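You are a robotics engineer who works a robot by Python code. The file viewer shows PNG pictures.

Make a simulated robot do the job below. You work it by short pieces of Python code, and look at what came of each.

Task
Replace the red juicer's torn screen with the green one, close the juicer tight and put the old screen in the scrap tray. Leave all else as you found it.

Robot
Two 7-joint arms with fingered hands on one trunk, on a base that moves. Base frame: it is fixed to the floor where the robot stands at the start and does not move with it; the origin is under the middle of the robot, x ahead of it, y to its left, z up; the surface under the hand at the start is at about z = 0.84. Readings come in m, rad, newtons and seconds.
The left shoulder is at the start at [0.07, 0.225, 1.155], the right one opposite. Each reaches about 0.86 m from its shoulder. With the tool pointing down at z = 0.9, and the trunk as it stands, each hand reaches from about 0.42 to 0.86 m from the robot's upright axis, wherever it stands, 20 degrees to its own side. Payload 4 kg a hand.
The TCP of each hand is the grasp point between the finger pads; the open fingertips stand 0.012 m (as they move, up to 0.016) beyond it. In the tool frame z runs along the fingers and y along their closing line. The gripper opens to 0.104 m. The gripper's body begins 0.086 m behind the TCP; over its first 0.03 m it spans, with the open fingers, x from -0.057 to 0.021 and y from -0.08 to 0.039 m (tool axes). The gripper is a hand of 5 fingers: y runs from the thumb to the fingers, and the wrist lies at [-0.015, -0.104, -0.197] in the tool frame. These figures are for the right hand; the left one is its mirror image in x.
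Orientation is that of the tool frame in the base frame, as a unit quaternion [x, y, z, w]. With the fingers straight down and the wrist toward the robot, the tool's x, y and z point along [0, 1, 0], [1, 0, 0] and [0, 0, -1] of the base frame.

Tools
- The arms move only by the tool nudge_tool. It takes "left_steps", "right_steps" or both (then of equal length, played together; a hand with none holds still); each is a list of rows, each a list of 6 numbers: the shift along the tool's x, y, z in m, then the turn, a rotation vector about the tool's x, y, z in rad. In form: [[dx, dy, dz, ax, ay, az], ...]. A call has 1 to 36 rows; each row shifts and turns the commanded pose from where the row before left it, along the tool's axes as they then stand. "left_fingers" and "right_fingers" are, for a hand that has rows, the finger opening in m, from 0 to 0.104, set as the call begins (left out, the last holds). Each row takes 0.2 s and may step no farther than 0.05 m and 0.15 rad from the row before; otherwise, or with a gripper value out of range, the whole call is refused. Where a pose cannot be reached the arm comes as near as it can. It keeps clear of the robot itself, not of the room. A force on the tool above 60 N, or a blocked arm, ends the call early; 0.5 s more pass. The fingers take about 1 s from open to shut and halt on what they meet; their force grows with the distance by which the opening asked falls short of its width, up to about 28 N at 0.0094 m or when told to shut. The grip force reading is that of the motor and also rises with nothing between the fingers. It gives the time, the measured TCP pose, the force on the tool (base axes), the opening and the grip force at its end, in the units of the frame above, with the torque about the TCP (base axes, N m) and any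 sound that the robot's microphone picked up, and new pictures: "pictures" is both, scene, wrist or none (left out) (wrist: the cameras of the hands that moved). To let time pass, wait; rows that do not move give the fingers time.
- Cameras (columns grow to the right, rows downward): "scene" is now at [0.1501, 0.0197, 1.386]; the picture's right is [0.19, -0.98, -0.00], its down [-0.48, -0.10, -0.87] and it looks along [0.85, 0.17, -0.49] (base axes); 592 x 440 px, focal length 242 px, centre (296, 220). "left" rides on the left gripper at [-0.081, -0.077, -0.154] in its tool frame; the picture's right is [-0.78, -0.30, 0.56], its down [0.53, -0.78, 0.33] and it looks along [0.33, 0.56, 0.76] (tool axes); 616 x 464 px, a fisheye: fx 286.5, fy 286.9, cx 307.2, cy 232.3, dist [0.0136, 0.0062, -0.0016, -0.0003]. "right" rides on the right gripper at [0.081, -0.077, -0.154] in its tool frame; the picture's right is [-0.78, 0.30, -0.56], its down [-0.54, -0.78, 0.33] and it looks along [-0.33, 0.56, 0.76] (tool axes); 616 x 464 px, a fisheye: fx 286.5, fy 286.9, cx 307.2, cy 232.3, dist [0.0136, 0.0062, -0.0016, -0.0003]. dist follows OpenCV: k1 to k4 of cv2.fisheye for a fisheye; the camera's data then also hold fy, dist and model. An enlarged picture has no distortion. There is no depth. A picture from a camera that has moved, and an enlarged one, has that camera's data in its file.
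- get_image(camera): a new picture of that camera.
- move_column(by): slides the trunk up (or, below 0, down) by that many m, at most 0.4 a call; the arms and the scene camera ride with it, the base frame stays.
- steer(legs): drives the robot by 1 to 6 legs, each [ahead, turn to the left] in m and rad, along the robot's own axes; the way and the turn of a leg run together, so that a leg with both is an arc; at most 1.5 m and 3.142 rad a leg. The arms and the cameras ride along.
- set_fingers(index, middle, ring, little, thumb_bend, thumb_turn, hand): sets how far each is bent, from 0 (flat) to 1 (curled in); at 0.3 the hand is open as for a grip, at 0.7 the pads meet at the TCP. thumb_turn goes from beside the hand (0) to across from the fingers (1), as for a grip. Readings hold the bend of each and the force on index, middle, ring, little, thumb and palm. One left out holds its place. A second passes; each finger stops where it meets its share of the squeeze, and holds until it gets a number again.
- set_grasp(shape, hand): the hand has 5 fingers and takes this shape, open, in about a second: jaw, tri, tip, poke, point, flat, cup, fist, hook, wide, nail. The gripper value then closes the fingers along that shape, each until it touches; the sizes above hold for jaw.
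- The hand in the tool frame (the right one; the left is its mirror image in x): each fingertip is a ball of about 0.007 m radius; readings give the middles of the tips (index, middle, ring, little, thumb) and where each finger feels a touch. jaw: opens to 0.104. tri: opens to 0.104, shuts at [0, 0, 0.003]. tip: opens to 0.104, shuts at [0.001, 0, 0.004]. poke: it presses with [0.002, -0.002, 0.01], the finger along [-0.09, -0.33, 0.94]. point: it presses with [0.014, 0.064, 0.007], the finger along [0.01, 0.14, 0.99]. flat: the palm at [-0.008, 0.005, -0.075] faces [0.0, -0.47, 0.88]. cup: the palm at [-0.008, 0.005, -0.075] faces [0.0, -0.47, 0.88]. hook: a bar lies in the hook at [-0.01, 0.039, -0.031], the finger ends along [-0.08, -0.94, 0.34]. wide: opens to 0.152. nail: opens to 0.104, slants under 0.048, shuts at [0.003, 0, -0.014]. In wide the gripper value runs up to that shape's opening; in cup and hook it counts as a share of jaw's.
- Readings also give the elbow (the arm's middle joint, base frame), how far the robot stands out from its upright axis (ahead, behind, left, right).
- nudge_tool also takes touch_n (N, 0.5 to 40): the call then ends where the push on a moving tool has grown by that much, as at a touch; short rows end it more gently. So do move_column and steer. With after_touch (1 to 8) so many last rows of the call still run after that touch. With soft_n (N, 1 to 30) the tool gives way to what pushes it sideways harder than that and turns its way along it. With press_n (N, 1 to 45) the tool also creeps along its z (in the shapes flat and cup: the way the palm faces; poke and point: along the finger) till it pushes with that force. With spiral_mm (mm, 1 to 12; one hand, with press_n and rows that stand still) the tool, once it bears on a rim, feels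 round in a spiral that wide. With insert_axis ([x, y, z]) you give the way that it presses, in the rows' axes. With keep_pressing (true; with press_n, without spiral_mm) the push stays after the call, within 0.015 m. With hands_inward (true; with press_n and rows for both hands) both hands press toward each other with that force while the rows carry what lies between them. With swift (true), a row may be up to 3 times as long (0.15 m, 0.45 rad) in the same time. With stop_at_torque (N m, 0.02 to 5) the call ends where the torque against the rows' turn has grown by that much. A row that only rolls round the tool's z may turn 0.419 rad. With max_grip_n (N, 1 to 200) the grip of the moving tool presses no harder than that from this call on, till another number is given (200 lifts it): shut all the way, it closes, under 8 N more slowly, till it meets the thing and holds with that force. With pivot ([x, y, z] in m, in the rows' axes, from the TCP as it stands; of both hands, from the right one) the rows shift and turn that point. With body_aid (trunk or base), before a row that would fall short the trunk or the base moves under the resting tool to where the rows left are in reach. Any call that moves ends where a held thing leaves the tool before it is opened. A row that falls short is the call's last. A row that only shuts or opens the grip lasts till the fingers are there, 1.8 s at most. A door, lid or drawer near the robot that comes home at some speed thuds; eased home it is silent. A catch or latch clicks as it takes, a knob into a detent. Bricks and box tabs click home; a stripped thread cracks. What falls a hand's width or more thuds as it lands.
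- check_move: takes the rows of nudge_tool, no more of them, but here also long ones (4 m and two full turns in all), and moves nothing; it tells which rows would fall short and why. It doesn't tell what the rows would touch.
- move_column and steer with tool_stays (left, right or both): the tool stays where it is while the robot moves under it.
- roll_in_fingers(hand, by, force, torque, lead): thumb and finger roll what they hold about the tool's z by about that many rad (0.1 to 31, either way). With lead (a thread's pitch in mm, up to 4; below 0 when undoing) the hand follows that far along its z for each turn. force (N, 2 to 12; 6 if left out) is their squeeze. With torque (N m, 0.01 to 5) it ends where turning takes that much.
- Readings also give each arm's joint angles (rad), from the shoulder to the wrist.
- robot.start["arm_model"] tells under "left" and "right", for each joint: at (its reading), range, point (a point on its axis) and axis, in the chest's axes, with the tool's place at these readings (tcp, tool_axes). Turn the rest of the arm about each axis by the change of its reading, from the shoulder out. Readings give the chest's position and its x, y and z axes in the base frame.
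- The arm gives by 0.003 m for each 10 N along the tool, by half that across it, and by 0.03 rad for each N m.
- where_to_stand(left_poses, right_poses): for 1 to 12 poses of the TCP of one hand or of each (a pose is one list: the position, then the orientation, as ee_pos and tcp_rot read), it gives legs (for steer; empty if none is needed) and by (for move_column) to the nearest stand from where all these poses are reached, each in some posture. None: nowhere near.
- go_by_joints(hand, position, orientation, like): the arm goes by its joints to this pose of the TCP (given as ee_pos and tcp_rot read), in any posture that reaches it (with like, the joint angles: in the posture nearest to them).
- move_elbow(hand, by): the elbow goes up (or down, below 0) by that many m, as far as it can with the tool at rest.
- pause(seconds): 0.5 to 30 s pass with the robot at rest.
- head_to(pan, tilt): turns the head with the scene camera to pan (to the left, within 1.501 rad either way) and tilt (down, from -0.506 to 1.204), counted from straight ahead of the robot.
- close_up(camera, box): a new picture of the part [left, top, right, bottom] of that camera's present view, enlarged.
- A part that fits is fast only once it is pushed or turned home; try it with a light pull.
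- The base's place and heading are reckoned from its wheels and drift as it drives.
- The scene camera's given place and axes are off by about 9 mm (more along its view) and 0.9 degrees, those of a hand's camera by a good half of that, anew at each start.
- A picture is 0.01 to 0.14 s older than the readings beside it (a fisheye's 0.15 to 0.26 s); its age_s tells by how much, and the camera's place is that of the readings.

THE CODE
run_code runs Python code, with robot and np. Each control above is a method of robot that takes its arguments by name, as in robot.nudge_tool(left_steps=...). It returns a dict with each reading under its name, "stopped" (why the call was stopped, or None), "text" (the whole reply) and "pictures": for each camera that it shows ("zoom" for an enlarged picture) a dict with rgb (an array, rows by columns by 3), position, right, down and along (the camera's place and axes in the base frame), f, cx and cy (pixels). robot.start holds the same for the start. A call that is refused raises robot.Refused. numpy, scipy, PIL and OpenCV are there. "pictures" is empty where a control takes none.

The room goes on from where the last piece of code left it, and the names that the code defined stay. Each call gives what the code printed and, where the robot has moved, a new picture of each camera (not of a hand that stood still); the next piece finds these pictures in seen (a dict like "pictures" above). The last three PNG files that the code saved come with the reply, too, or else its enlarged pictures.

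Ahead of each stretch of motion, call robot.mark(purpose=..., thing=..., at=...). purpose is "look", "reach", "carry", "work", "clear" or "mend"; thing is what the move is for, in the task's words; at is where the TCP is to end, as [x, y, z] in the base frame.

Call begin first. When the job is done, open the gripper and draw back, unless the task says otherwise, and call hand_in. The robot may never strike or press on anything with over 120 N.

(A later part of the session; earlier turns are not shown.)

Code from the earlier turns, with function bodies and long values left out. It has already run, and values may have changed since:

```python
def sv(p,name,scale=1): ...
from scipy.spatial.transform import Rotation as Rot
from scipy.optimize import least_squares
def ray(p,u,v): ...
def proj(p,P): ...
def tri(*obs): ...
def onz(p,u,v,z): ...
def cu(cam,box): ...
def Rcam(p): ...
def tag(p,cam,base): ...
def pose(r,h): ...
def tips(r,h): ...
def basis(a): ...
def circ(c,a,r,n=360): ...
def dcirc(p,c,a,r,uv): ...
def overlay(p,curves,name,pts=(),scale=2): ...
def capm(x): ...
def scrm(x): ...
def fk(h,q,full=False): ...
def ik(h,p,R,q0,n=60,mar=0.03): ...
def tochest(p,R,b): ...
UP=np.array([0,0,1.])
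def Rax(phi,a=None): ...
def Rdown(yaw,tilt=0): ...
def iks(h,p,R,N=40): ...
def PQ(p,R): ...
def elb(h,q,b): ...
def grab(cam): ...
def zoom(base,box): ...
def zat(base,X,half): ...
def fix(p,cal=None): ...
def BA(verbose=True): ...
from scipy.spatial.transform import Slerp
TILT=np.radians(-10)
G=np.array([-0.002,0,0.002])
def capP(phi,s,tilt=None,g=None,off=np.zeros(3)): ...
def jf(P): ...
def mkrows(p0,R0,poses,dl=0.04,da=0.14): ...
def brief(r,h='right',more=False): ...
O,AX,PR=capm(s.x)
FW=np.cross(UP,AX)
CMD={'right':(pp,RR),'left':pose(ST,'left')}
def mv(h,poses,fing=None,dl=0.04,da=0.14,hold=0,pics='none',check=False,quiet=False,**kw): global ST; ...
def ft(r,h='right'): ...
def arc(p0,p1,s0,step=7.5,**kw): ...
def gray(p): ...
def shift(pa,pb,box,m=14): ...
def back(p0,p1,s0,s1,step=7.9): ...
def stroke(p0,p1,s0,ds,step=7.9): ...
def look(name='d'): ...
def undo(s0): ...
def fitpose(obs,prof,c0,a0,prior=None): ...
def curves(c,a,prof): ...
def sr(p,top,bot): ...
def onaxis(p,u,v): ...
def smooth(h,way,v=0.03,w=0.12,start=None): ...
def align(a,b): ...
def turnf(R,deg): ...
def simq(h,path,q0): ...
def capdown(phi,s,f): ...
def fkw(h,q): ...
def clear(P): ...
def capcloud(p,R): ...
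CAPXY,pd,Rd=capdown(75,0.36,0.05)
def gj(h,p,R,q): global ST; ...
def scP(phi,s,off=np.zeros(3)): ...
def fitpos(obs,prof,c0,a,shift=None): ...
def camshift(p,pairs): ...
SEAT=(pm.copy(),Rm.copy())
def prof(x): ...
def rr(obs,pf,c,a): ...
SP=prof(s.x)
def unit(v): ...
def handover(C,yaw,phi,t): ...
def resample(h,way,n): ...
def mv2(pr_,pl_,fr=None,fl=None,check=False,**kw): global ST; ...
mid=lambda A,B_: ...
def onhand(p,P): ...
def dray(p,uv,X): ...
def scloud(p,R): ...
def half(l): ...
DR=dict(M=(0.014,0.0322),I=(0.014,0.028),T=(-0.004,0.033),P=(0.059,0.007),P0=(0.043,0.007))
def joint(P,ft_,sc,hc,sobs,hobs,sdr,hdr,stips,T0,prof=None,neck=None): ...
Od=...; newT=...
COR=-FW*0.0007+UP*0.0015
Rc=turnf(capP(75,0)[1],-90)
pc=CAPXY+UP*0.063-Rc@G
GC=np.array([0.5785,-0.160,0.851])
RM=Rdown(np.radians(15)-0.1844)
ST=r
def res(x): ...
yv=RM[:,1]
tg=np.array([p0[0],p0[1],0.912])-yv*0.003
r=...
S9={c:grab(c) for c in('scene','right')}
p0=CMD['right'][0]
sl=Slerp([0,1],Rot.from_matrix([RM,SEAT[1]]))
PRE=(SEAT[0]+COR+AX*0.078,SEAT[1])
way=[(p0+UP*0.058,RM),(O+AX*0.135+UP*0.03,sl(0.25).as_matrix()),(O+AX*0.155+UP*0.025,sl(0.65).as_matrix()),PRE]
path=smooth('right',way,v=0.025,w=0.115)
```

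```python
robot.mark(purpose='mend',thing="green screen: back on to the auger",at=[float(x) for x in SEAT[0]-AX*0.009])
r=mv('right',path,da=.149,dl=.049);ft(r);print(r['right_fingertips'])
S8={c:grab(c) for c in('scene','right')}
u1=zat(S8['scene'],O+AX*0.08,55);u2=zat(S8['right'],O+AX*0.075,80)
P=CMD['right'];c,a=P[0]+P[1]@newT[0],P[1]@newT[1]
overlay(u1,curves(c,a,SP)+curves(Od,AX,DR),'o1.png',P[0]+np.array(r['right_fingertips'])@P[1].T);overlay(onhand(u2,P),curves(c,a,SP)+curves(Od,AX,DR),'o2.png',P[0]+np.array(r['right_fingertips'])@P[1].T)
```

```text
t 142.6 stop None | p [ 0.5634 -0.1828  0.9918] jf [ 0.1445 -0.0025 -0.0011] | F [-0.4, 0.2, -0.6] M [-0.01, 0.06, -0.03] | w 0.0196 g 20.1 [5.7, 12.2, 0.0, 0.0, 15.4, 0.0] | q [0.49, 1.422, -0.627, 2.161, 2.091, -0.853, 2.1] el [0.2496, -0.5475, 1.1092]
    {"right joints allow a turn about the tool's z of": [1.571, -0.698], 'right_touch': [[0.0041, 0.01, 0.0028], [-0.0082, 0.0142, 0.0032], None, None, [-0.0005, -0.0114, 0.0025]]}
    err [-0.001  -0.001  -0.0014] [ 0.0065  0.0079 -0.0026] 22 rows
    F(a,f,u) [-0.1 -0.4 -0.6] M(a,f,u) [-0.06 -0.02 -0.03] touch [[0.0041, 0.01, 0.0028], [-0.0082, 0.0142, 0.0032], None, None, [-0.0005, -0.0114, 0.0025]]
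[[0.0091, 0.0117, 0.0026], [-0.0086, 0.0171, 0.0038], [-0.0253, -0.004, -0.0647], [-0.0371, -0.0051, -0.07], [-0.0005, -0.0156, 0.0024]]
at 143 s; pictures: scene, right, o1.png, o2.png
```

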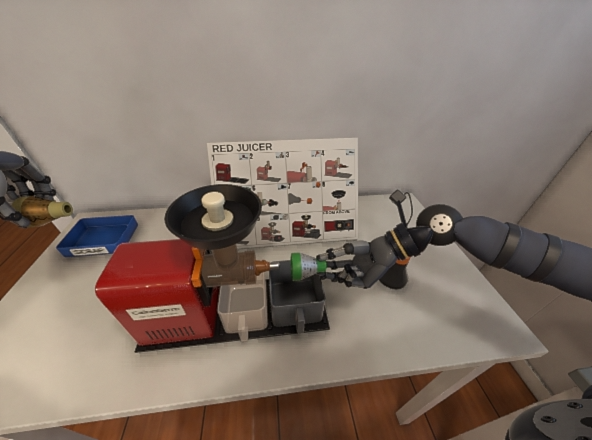

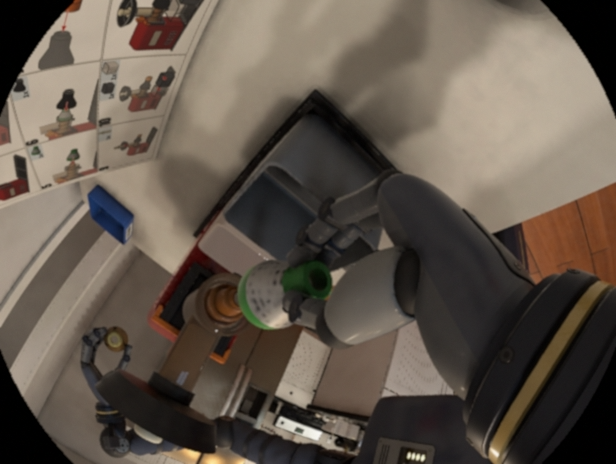

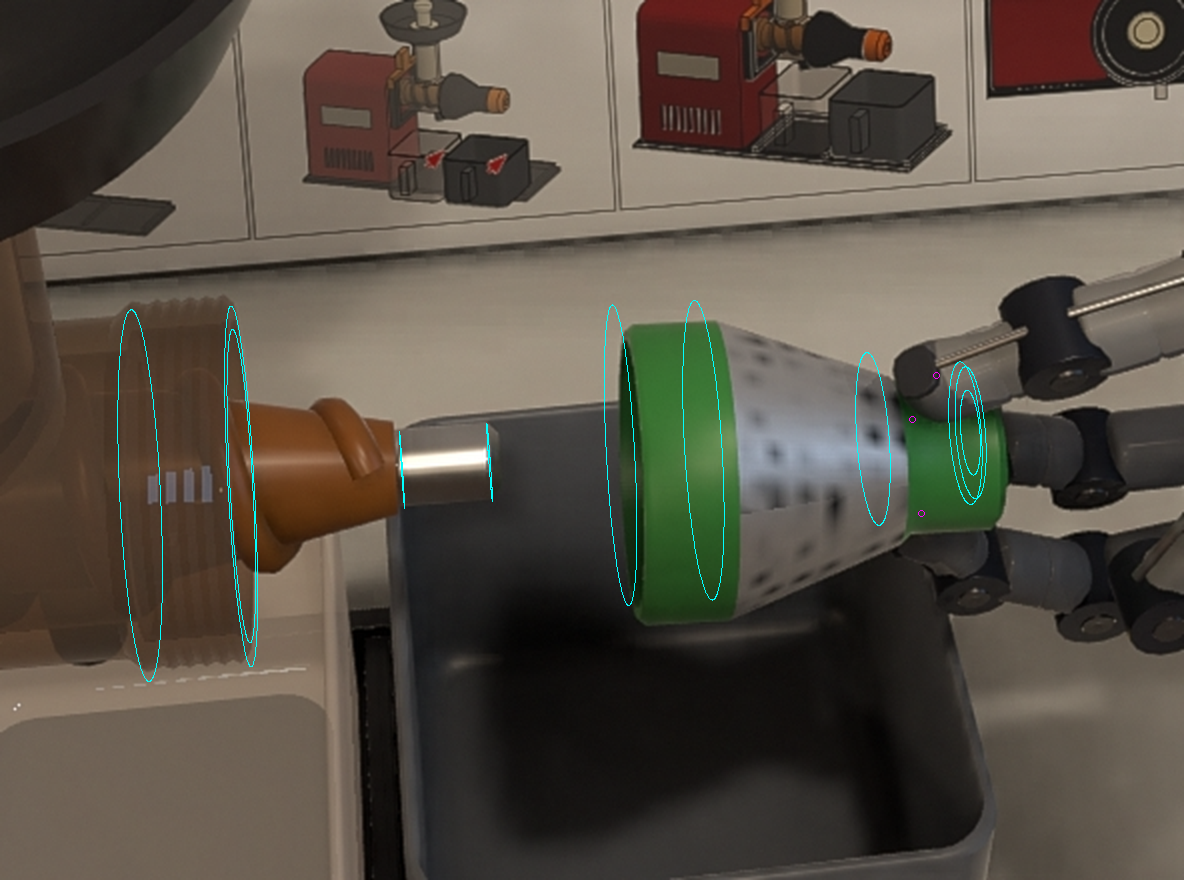

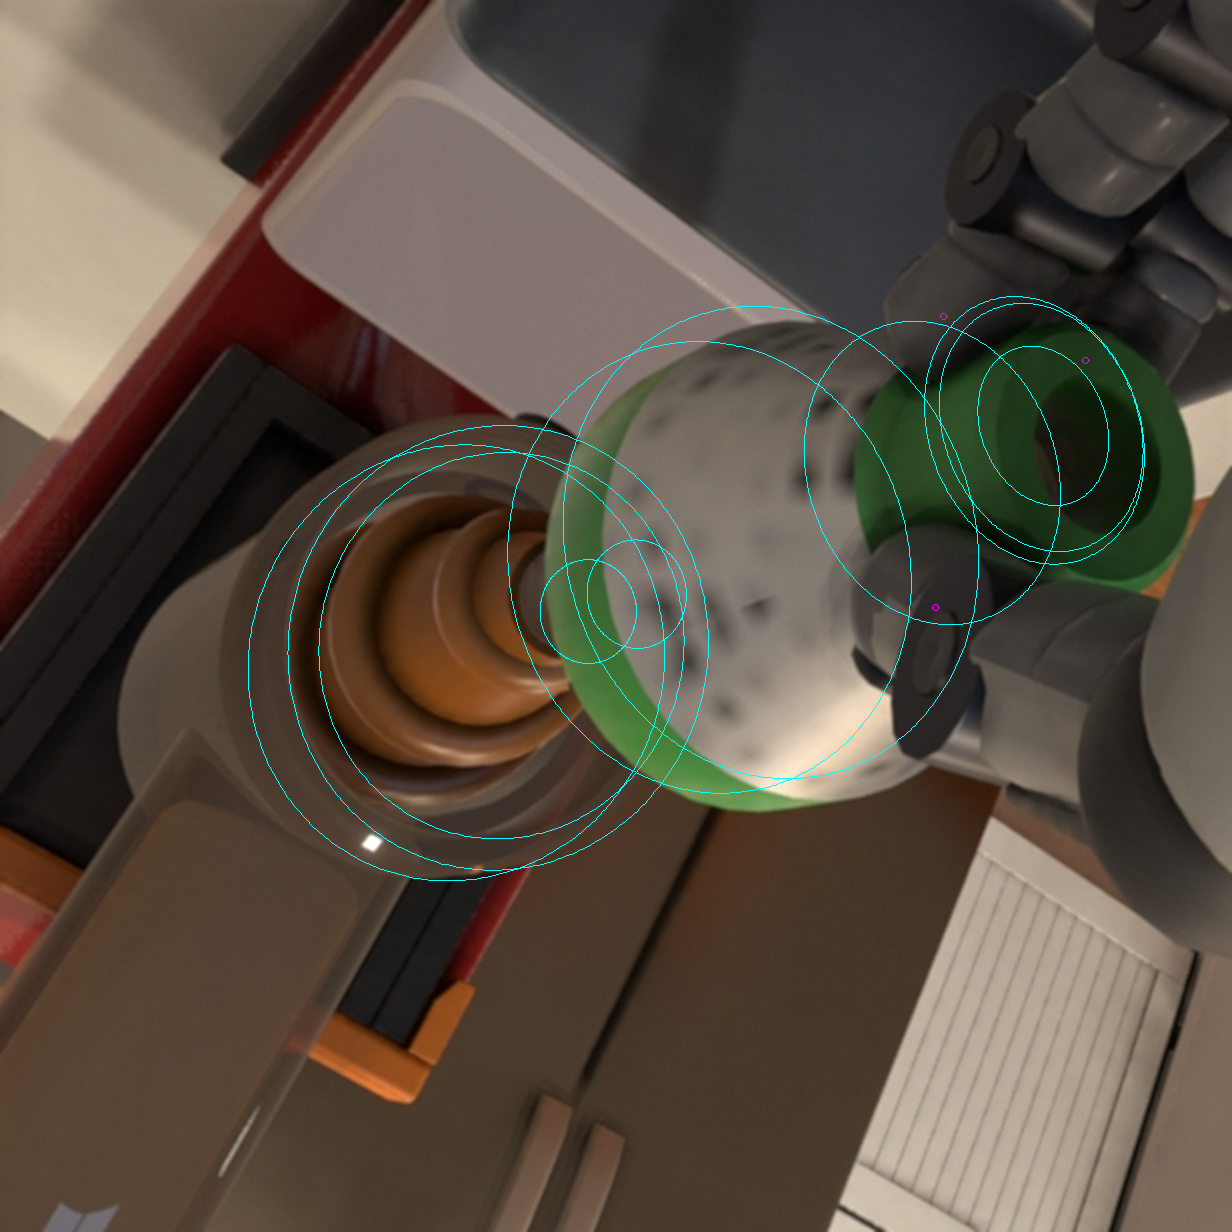

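```python
T3,Od3=joint(P,ST['right_fingertips'],u1,u2,
 [('A',half([(628,326),(619,430),(636,460),(643,622)])),('B',half([(716,321),(739,460),(733,618)])),('C',half([(900,410),(907,470),(907,533)])),('E',half([(1006,470)])),('D',half([(996,528)]))],
 [('A',half([(544,570),(562,470),(590,705),(660,780),(760,811)])),('B',half([(602,535),(620,635),(690,738),(800,796),(622,425)])),('C',half([(853,475),(868,405),(870,550)])),('H',half([(1035,450),(1082,377),(1160,465),(1105,530)])),('D',half([(1194,480),(1070,322),(1120,592)]))],
 [('M',half([(232,301),(253,657),(241,475)])),('P',half([(490,424),(494,500)])),('P0',half([(398,428),(401,506)]))],
 [('T',half([(220,655),(257,785),(327,850),(277,505)])),('M',half([(467,875),(578,830)]))],
 [],(newT[0]+[-0.004,0,-0.002],newT[1]))
```

```text
[ 0.0007 -0.0005 -0.0011 -0.0228 -0.0096  0.0015 -0.0006  0.0019  0.0008 -0.0003  0.0023] [0.7 1.2 1.9 0.4 0.6 0.2 0.2 0.2 0.3 0.1 0.  0.  0.2 0.1 0.8 0.2 0.5 0.1 0.  0.3 0.2 0.7 0.  0.  0.1 0.2 0.7 0.  0.4 0.1 0.1 0.  0.1 0.  2.  0.3 1.5 0.5 1.4
 0.3 0.1 0.1 1.  1.9 0.3]
in tool (array([-0.0036, -0.0005,  0.0574]), array([-0.035 ,  0.0316, -0.9989])) | wide end rel. drum axis (s,f,u) [ 0.0857 -0.0071 -0.0017] tilt f,u deg [-1.59 -1.74] | drum [[0.0003 0.0016 0.0019]]
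at 143 s; pictures: none, as the robot has not moved
```

```python
cw=P[0]+P[1]@T3[0]
Rn=Rot.from_euler('z',0.022).as_matrix()@P[1]
def ins(s_): return (cw+FW*0.0062+UP*0.0008+AX*(s_-0.0857)-Rn@T3[0],Rn)
r=mv('right',smooth('right',[ins(0.062),ins(0.026)],v=0.015));ft(r)
robot.mark(purpose='work',thing="green screen: push it home",at=[float(x) for x in ins(-0.003)[0]])
r=mv('right',[ins(-0.0085)],dl=0.0025,touch_n=3.5);ft(r);print(r['right_fingertips'])
S8={c:grab(c) for c in('scene','right')}
u3=zat(S8['scene'],O+AX*0.06,50);u4=zat(S8['right'],O+AX*0.04,80)
```

```text
t 144.1 stop None | p [ 0.5813 -0.126   0.9927] jf [ 0.0854  0.0047 -0.0002] | F [-0.4, 0.0, -1.1] M [-0.03, 0.0, 0.0] | w 0.0195 g 19.7 [6.0, 12.7, 0.0, 0.0, 15.5, 0.0] | q [0.639, 1.19, -0.698, 2.159, 1.838, -0.935, 2.347] el [0.2994, -0.5275, 1.0569]
    {"right joints allow a turn about the tool's z of": [1.571, -6.283], 'right_touch': [[0.0047, 0.0098, 0.0032], [-0.008, 0.014, 0.0038], None, None, [-0.0015, -0.011, 0.0017]]}
    err [-0.0014 -0.0016 -0.0013] [ 0.006  -0.0004  0.001 ] 5 rows
    F(a,f,u) [ 0.1 -0.4 -1.1] M(a,f,u) [ 0.01 -0.03  0.  ] touch [[0.0047, 0.0098, 0.0032], [-0.008, 0.014, 0.0038], None, None, [-0.0015, -0.011, 0.0017]]
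t 147.4 stop stopped in row 14 (right hand): the force on the tool changed by as much as was asked; the commanded pose now lies on the row's line, as far along as the tool got | p [ 0.5891 -0.096   0.9931] jf [0.0544 0.0069 0.0002] | F [-0.6, -1.4, -0.3] M [-0.03, -0.03, -0.02] | w 0.0166 g 26.6 [8.0, 17.1, 0.0, 0.0, 22.5, 0.0] | q [0.7, 1.086, -0.747, 2.159, 1.721, -0.956, 2.464] el [0.3265, -0.5116, 1.0343]
    {"right joints allow a turn about the tool's z of": [1.571, -6.283], 'stopped in row 14 (right hand)': "the force on the tool changed by as much as was asked; the commanded pose now lies on the row's line, as far along as the tool got", 'right_touch': [[0.0051, 0.0078, 0.0029], [-0.0092, 0.013, 0.0046], None, None, [0.001, -0.011, 0.0017]]}
    err [0. 0. 0.] [0. 0. 0.] 14 rows
    F(a,f,u) [ 1.5 -0.3 -0.3] M(a,f,u) [ 0.03 -0.02 -0.02] touch [[0.0051, 0.0078, 0.0029], [-0.0092, 0.013, 0.0046], None, None, [0.001, -0.011, 0.0017]]
[[0.0091, 0.0114, 0.0024], [-0.0103, 0.0173, 0.0042], [-0.0253, -0.004, -0.0647], [-0.0371, -0.0051, -0.07], [0.0009, -0.0154, 0.0018]]
at 147 s; pictures: scene, right, 267_zoom.png, 268_zoom.png
```

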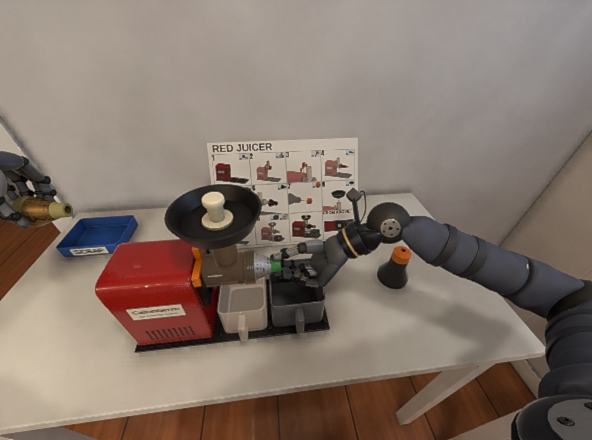

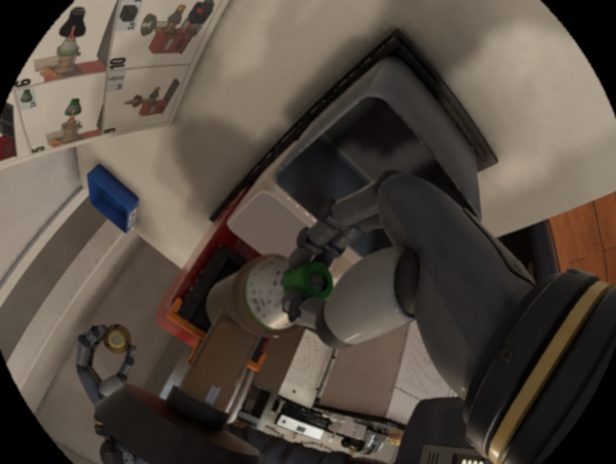

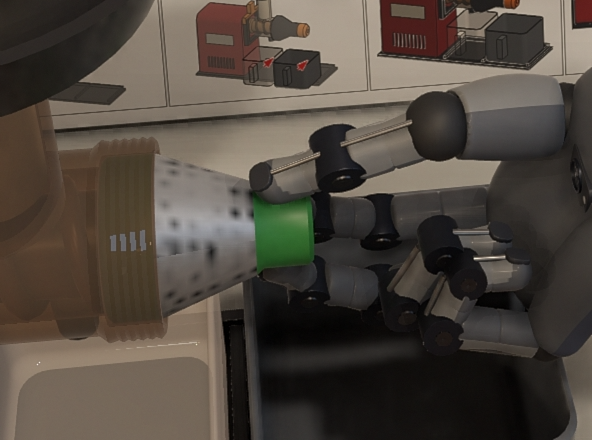

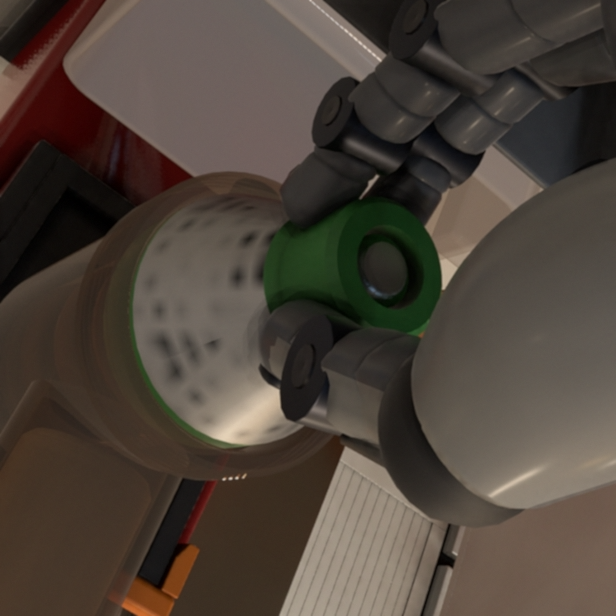

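```python
CMD['right']=(CMD['right'][0],Rn)
robot.mark(purpose='clear',thing="green screen",at=[float(x) for x in CMD['right'][0]+AX*0.06+UP*0.015])
r=mv('right',None,fing=0.044,hold=1);ft(r);print(r['right_fingertips'])
S8={c:grab(c) for c in('scene','right')}
u5=zat(S8['scene'],O+AX*0.06,50);u6=zat(S8['right'],O+AX*0.04,80)
BX=dict(sheet=(190,15,330,100),drum=(50,310,105,350),thread=(100,130,165,160),screen=(175,200,245,300),cup=(15,350,225,425))
print({k:shift(u3,u5,b).tolist() for k,b in BX.items()})
```

```text
t 148.9 stop None | p [ 0.5875 -0.0956  0.9931] jf [0.0543 0.0052 0.0002] | F [0.2, 0.7, 0.0] M [0.0, -0.03, -0.03] | w 0.0445 g 0.0 [0.1, 0.1, 0.1, 0.1, 0.1, 0.1] | q [0.702, 1.086, -0.747, 2.162, 1.721, -0.956, 2.47] el [0.3219, -0.5109, 1.0388]
    {"right joints allow a turn about the tool's z of": [1.571, -6.283], 'right_mean force': [-0.12, -1.0, -0.28]}
    err [-0.0016  0.0004  0.    ] [ 0.006  -0.0018 -0.0004] 1 rows
    F(a,f,u) [ 1.   0.1 -0.3] M(a,f,u) [ 0.03  0.01 -0.03] touch None
[[0.0095, 0.0284, 0.004], [-0.0086, 0.0286, 0.0036], [-0.0244, -0.0091, -0.0573], [-0.0364, -0.0075, -0.0628], [-0.0007, -0.0299, 0.0026]]
{'sheet': [0.53, -0.01, 1.0], 'drum': [0.9, 0.17, 1.0], 'thread': [1.23, 0.28, 0.99], 'screen': [3.33, 2.7, 0.99], 'cup': [0.71, -0.01, 1.0]}
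at 149 s; pictures: scene, right, 273_zoom.png, 274_zoom.png
```

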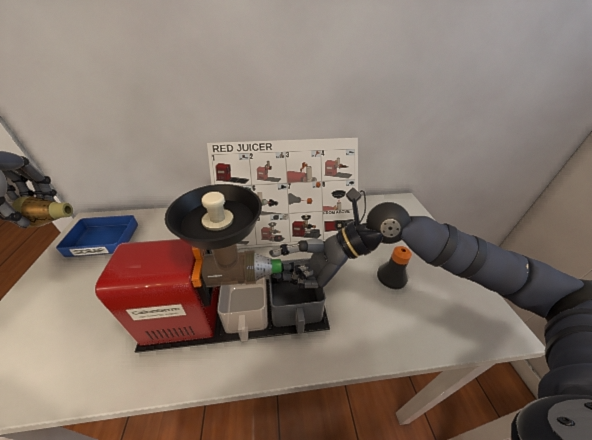

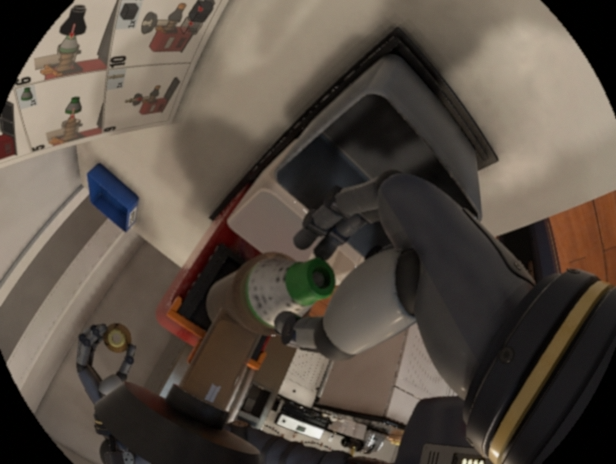

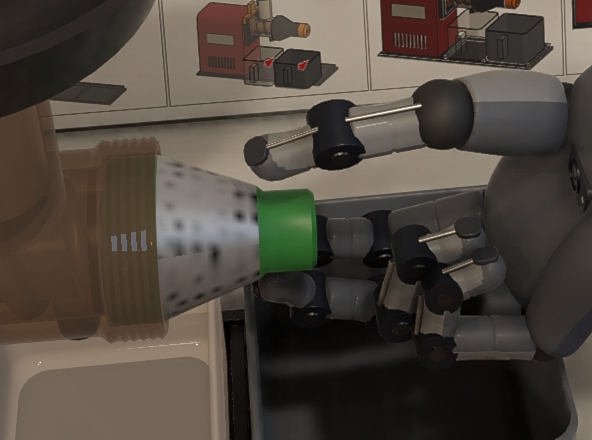

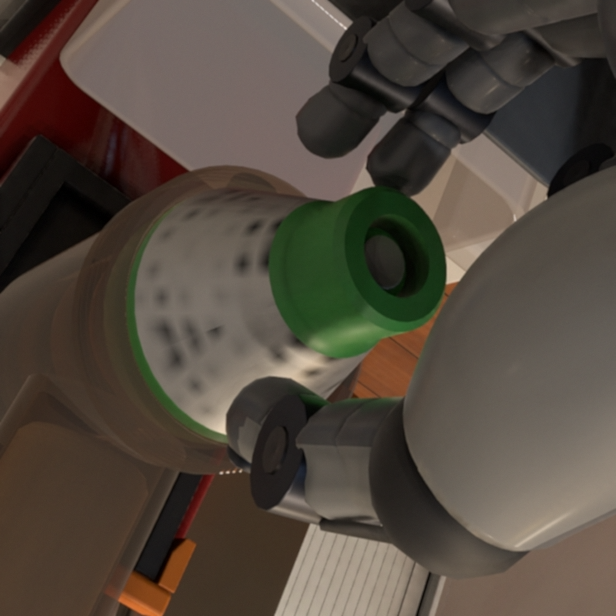

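```python
p0,R0=CMD['right']
sl=Slerp([0,1],Rot.from_matrix([R0,Rc]))
way=[(p0+AX*0.03+UP*0.002,R0),(p0+AX*0.065+UP*0.016,R0),(p0+AX*0.11+UP*0.035,sl(0.12).as_matrix()),(O+AX*0.26+UP*0.04+FW*0.025,sl(0.6).as_matrix()),(pc+UP*0.085-AX*0.008,sl(0.97).as_matrix()),(pc+UP*0.072,Rc)]
path=smooth('right',way,v=0.022,w=0.11)
mv('right',path+[(pc,Rc)],da=.149,dl=.049,check=True)
robot.mark(purpose='reach',thing="red juicer's end cap",at=[float(x) for x in pc])
r=mv('right',path,da=.149,dl=.049)
r=robot.set_grasp(shape='jaw',hand='right');ST=r;brief(r)
S9={c:grab(c) for c in('scene','right')}
n0=zat(S9['scene'],O+AX*0.06,50);n1=zat(S9['scene'],CAPXY+UP*0.07,45);n2=zat(S9['right'],CAPXY+UP*0.06,75)
print({k:shift(u5,n0,b,25).tolist() for k,b in BX.items()})
P=CMD['right'];T=P[0]+np.array(r['right_fingertips'])@P[1].T
sv(n0,'o0.png');overlay(n1,curves(CAPXY,UP,PR),'o1.png',T);overlay(onhand(n2,P),curves(CAPXY,UP,PR),'o2.png',T)
```

```text
24 every row is in reach
right fingertips at the last pose, as now bent (base frame): [[0.603, -0.406, 0.898], [0.597, -0.423, 0.901], [0.561, -0.412, 0.964], [0.557, -0.421, 0.971], [0.547, -0.389, 0.901]]
t 153.8 stop None | p [ 0.5743 -0.4005  0.9745] jf [ 0.3565  0.0482 -0.0184] | F [-0.1, -0.5, 0.0] M [0.0, -0.01, -0.03] | w 0.0445 g 0.1 [0.1, 0.0, 0.1, 0.1, 0.0, 0.0] | q [0.922, 1.422, -0.812, 2.274, 0.918, -1.635, 1.133] el [0.2657, -0.5509, 1.1269]
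    {"right joints allow a turn about the tool's z of": [0.524, -4.014]}
    err [-0.0022  0.0017 -0.0025] [ 0.0045  0.0058 -0.001 ] 22 rows
t 154.7 stop None | p [ 0.5745 -0.4005  0.9742] jf [ 0.3564  0.0484 -0.0187] | F [0.3, 0.0, -0.4] M [-0.02, -0.01, 0.0] | w 0.0988 g 0.0 [0.0, 0.0, 0.0, 0.0, 0.1, 0.0] | q [0.922, 1.422, -0.812, 2.272, 0.92, -1.634, 1.134] el [0.2657, -0.5509, 1.1269]
{'sheet': [-0.22, 0.01, 1.0], 'drum': [-0.23, 0.07, 1.0], 'thread': [-0.32, 0.22, 1.0], 'screen': [-0.28, -0.03, 1.0], 'cup': [-0.27, 0.01, 1.0]}
at 155 s; pictures: scene, right, o0.png, o1.png, o2.png
```

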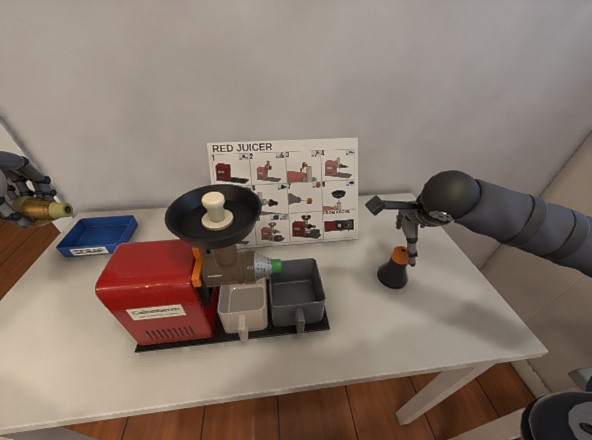

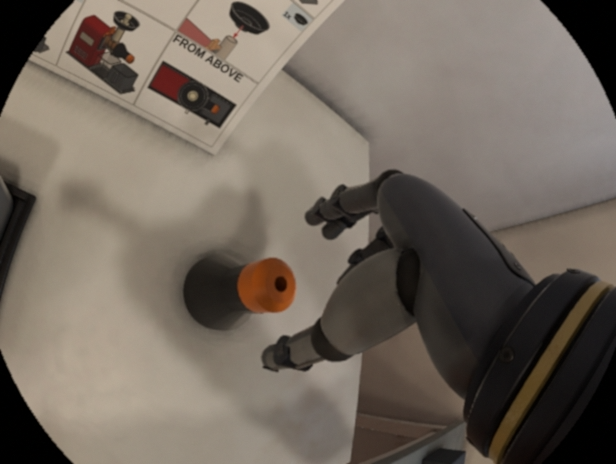

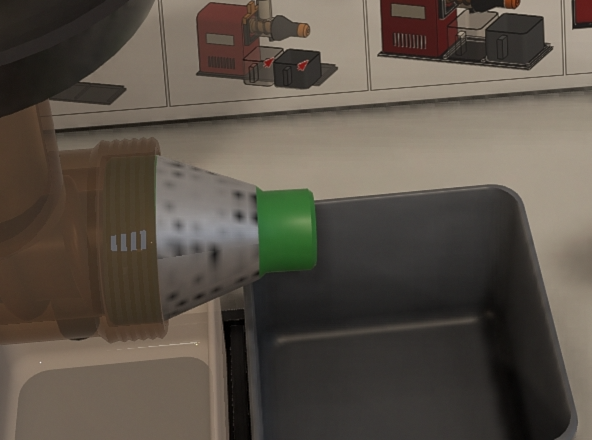

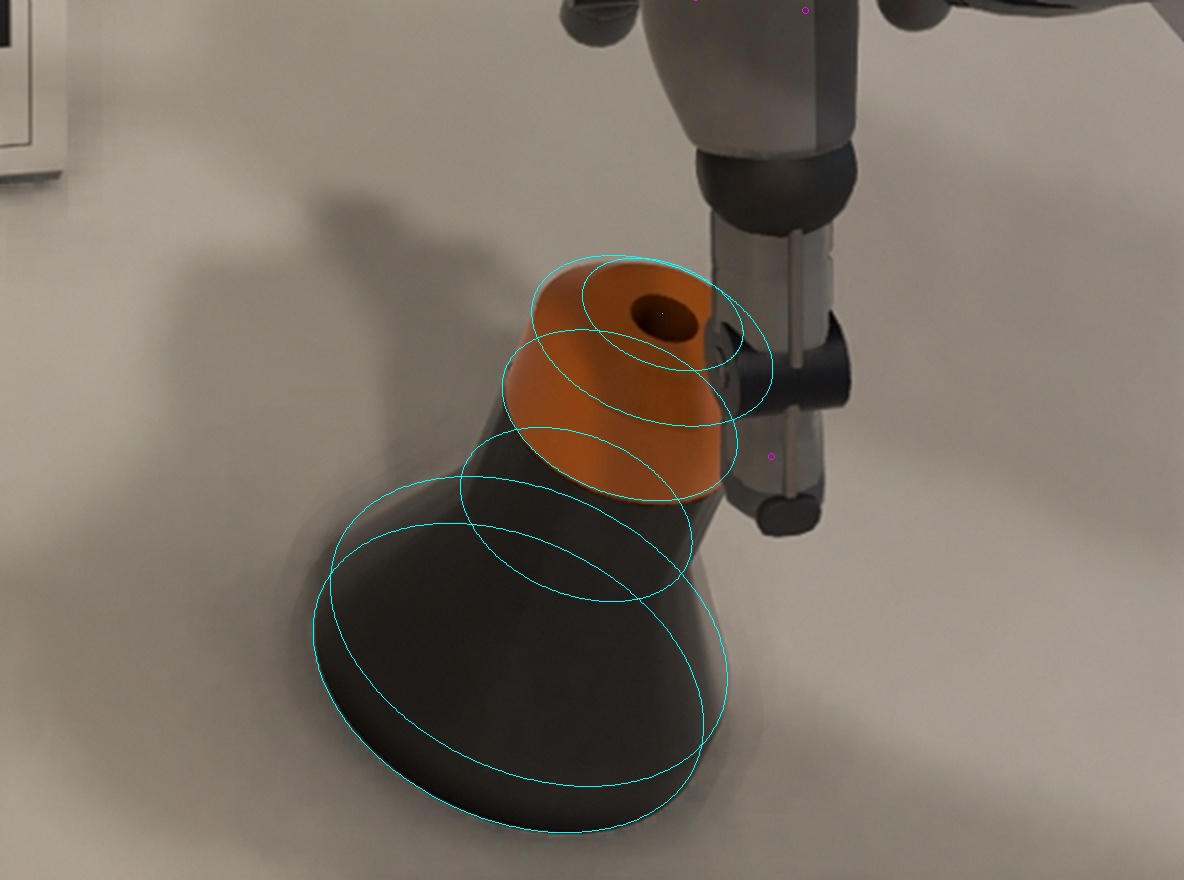

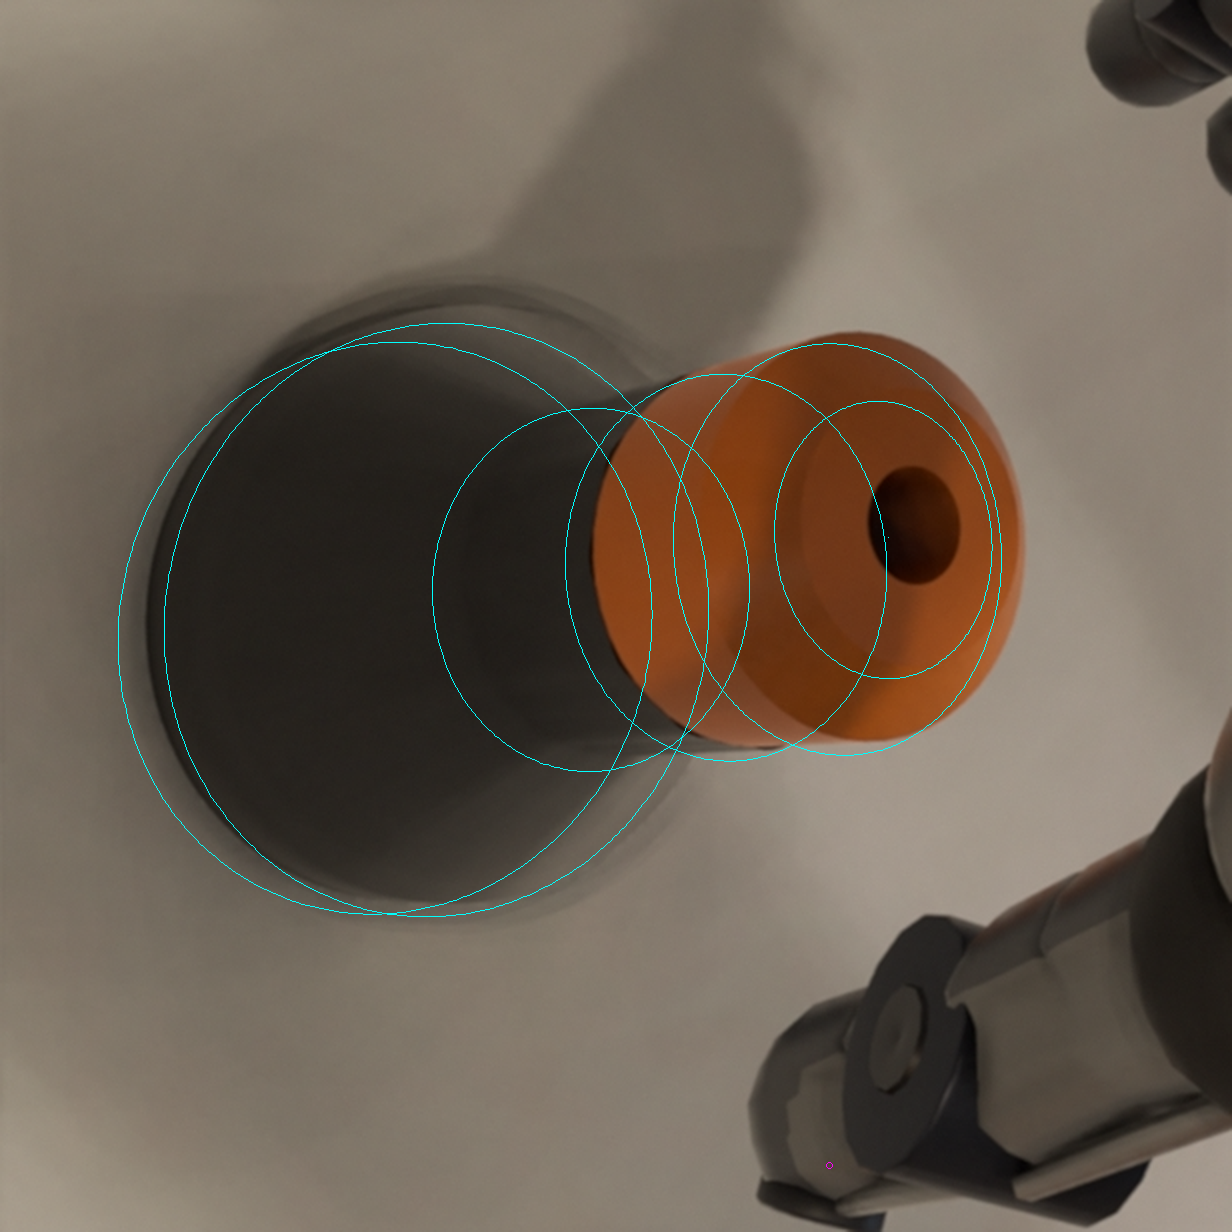

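```python
N2=onhand(n2,P)
obs=[(N2,'H',half([(914,525)])),(N2,'D',half([(593,555),(620,435),(630,680),(700,735)])),(N2,'E',half([(1025,545),(855,331),(870,741),(975,390),(975,690)])),(N2,'A',half([(146,615),(175,755),(260,855),(190,450)]))]
def res(x): return rr(obs,PR,CAPXY+x,UP)+[(x[2]-0.001)/0.0015]+list((x[:2]-[0.002,-0.002])/0.003)
s=least_squares(res,np.zeros(3)+1e-4,x_scale=.01,loss='soft_l1',f_scale=.5);print(s.x,np.round(s.fun,1))
pc=CAPXY+s.x+UP*0.0645-Rc@G;print(pc)
r=mv('right',[CMD['right']]+smooth('right',[(pc+UP*0.045,Rc),(pc,Rc)],v=0.016),fing=0.062);print(r['right_fingertips'])
r=mv('right',None,fing=0.024,hold=2);ft(r);print(r['right_fingertips'])
S9={c:grab(c) for c in('scene','right')}
n3=zat(S9['scene'],CAPXY+UP*0.06,45);n4=zat(S9['right'],CAPXY+UP*0.04,100)
```

```text
[ 0.0015 -0.0025  0.0011] [ 0.3  0.   0.5  0.6  0.2  0.1  0.   0.3  0.5  0.1  0.4  0.4  0.5  1.2  0.1 -0.2 -0.2]
[ 0.578  -0.4047  0.9083]
t 157.0 stop None | p [ 0.5779 -0.4058  0.907 ] jf [ 0.361   0.0527 -0.0859] | F [0.5, -1.2, 0.0] M [0.01, 0.0, -0.04] | w 0.0619 g 0.1 [0.0, 0.0, 0.0, 0.0, 0.1, 0.0] | q [0.775, 1.421, -0.904, 2.243, 0.754, -1.48, 1.218] el [0.2604, -0.5496, 1.1175]
    {"right joints allow a turn about the tool's z of": [0.698, -4.014]}
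    err [-0.0001 -0.0011 -0.0013] [ 0.0089  0.006  -0.0039] 6 rows
[[0.0058, 0.0376, 0.0034], [-0.0106, 0.0374, 0.0036], [-0.027, 0.0378, 0.0013], [-0.0433, 0.0413, -0.0124], [0.0004, -0.0394, 0.0033]]
t 158.5 stop None | p [ 0.5789 -0.4047  0.9071] jf [ 0.3598  0.0535 -0.0858] | F [0.4, 0.5, -0.4] M [-0.02, -0.04, 0.0] | w 0.0321 g 25.4 [14.3, 9.0, 0.0, 0.0, 22.4, 0.0] | q [0.777, 1.422, -0.904, 2.243, 0.756, -1.48, 1.218] el [0.2604, -0.5496, 1.1175]
    {"right joints allow a turn about the tool's z of": [0.698, -4.014], 'right_mean force': [-0.16, 0.13, 0.1], 'right_touch': [[0.0047, 0.0212, 0.004], [-0.0094, 0.021, 0.004], None, None, [-0.0014, -0.0195, 0.0026]]}
    err [ 0.0009 -0.     -0.0012] [ 0.0072  0.0049 -0.0038] 2 rows
    F(a,f,u) [-0.1 -0.2  0.1] M(a,f,u) [ 0.04 -0.01  0.  ] touch [[0.0047, 0.0212, 0.004], [-0.0094, 0.021, 0.004], None, None, [-0.0014, -0.0195, 0.0026]]
[[0.0062, 0.0248, 0.0044], [-0.0108, 0.0249, 0.0037], [-0.0281, 0.0191, 0.0004], [-0.0423, 0.0214, -0.0124], [-0.0003, -0.0229, 0.0017]]
at 158 s; pictures: scene, right, 289_zoom.png, 290_zoom.png
```

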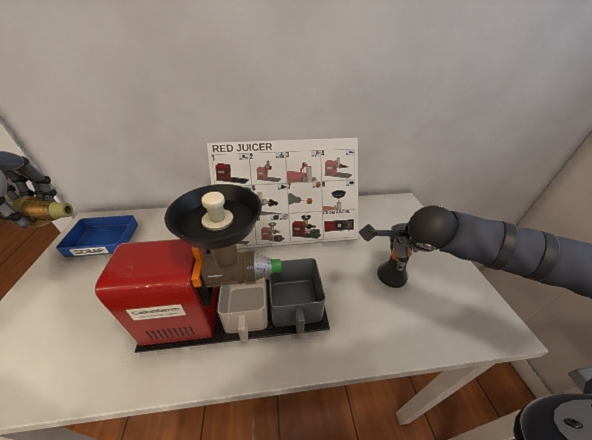

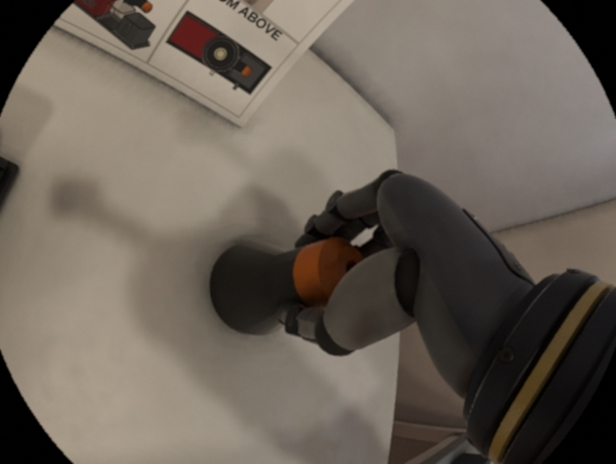

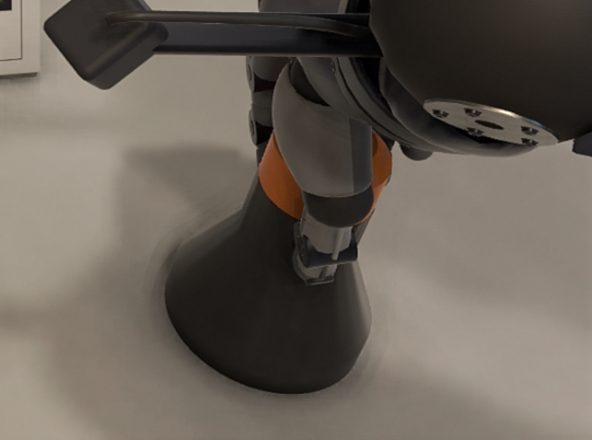

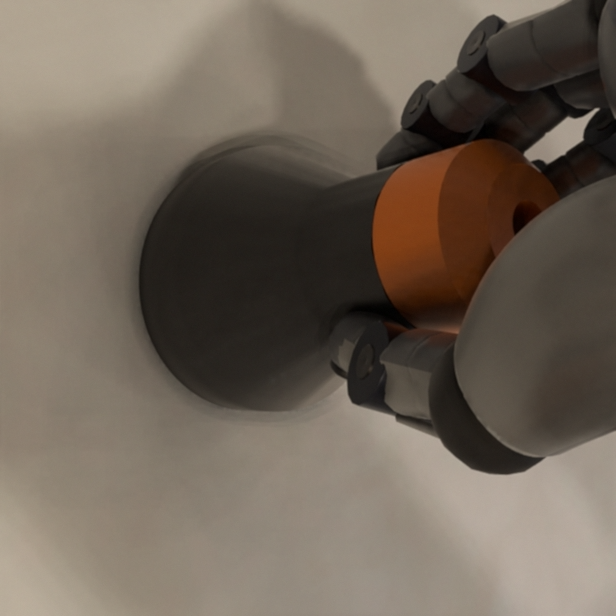

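```python
Rt=Rot.from_euler('y',TILT).as_matrix()
capT=(Rc.T@(CAPXY+s.x-pc),Rc.T@UP);print(capT)
def capR(phi,srim,T=None,off=np.zeros(3)):
    T=T or capT;R=capP(phi,0)[1];R=align(R@T[1],AX)@R
    return O+off+AX*srim-R@T[0],R
for ph in(45,60,80):
    Pe=capR(ph,0.088);sl=Slerp([0,1],Rot.from_matrix([Rc,Pe[1]]))
    way=[(pc+UP*0.04,Rc),(O+AX*0.32+FW*0.04+UP*0.0,sl(0.2).as_matrix()),(O+AX*0.235+FW*0.015+UP*0.02,sl(0.7).as_matrix()),(Pe[0]+AX*0.02+UP*0.004,Pe[1]),Pe]
    path=smooth('right',way,v=0.025,w=0.115)
    print(ph,np.array([clear(capcloud(*P_)) for P_ in path[1:]]).min(0),simq('right',path,ST['right_joint angles']))
    mv('right',path+[capR(ph,0.05),capR((ph+110)/2,0.03),capR(110,0.01)]+[capR(x,0.007) for x in(80,50,20,-10,-40,-58)],da=1,dl=.1,check=True)
```

```text
(array([ 0.0092, -0.    ,  0.0655]), array([-0.1736, -0.    , -0.9848]))
45 [0.0198 0.0281 0.0629 0.0479] (array([ 0.7052,  1.5687, -0.9739,  2.2466,  2.0247, -0.4389,  1.4469]), np.float64(9.502242469632212e-05))
26 every row is in reach
right fingertips at the last pose, as now bent (base frame): [[0.561, -0.105, 0.973], [0.552, -0.106, 0.988], [0.547, -0.111, 1.005], [0.536, -0.125, 1.014], [0.598, -0.115, 1.003]]
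60 [0.0198 0.0281 0.0629 0.0471] (array([ 0.7708,  1.6057, -1.1368,  2.2971,  2.0266, -0.193 ,  1.1848]), np.float64(0.00010387754944134924))
26 every row is in reach
right fingertips at the last pose, as now bent (base frame): [[0.561, -0.105, 0.974], [0.552, -0.106, 0.988], [0.547, -0.111, 1.005], [0.536, -0.125, 1.014], [0.598, -0.115, 1.004]]
80 [0.0198 0.0281 0.0629 0.0468] (array([ 2.1109,  1.679 , -2.5356,  2.3334,  2.8323, -0.0296, -0.0079]), np.float64(0.00820304242640896))
26 every row is in reach
right fingertips at the last pose, as now bent (base frame): [[0.561, -0.105, 0.974], [0.552, -0.106, 0.988], [0.547, -0.111, 1.005], [0.536, -0.125, 1.014], [0.598, -0.115, 1.004]]
at 158 s; pictures: scene
```

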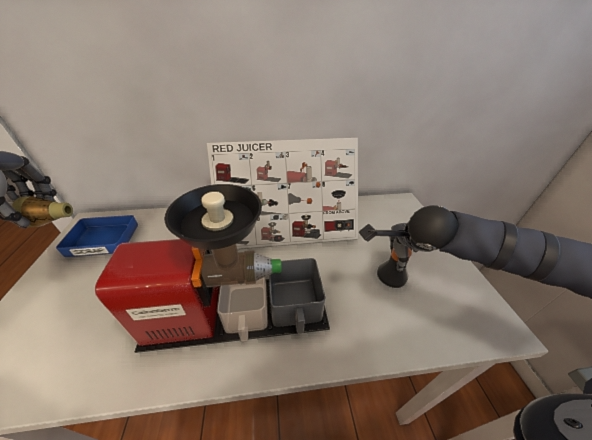

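```python
Pe=capR(45,0.082);sl=Slerp([0,1],Rot.from_matrix([Rc,Pe[1]]))
way=[(pc+UP*0.04,Rc),(O+AX*0.32+FW*0.04+UP*0.0,sl(0.2).as_matrix()),(O+AX*0.235+FW*0.015+UP*0.02,sl(0.7).as_matrix()),(Pe[0]+AX*0.025+UP*0.008,Pe[1]),(Pe[0]+UP*0.0,Pe[1])]
path=smooth('right',way,v=0.025,w=0.115)
robot.mark(purpose='carry',thing="red juicer's end cap",at=[float(x) for x in capR(110,0.008)[0]])
r=mv('right',path,da=.149,dl=.049);ft(r);print(r['right_fingertips'])
S8={c:grab(c) for c in('scene','right')}
v1=zat(S8['scene'],O+AX*0.095,70);v2=zat(S8['right'],O+AX*0.10,105)
P=CMD['right'];c,a=P[0]+P[1]@capT[0],P[1]@capT[1]
overlay(v1,curves(c,a,PR)+curves(O,AX,DR),'o1.png',P[0]+np.array(r['right_fingertips'])@P[1].T);overlay(onhand(v2,P),curves(c,a,PR)+curves(O,AX,DR),'o2.png',P[0]+np.array(r['right_fingertips'])@P[1].T)
```

```text
t 162.4 stop None | p [ 0.5634 -0.186   0.9946] jf [ 0.1476 -0.0019  0.0017] | F [0.7, -0.3, -0.2] M [-0.02, -0.04, 0.0] | w 0.0314 g 21.7 [11.4, 7.8, 0.0, 0.1, 18.0, 0.1] | q [0.684, 1.56, -0.955, 2.262, 1.991, -0.429, 1.491] el [0.2295, -0.5533, 1.1465]
    {"right joints allow a turn about the tool's z of": [2.269, -0.175], 'right_touch': [[0.0057, 0.0209, 0.0037], [-0.0099, 0.021, 0.0042], None, None, [-0.0006, -0.0195, 0.0028]]}
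    err [-0.0034  0.0011  0.0001] [0.0091 0.0053 0.0025] 17 rows
    F(a,f,u) [ 0.2  0.7 -0.2] M(a,f,u) [ 0.04 -0.01  0.  ] touch [[0.0057, 0.0209, 0.0037], [-0.0099, 0.021, 0.0042], None, None, [-0.0006, -0.0195, 0.0028]]
[[0.0062, 0.0248, 0.0044], [-0.0108, 0.0249, 0.0037], [-0.0281, 0.0191, 0.0004], [-0.0423, 0.0214, -0.0124], [0.0003, -0.0231, 0.0035]]
at 162 s; pictures: scene, right, o1.png, o2.png
```

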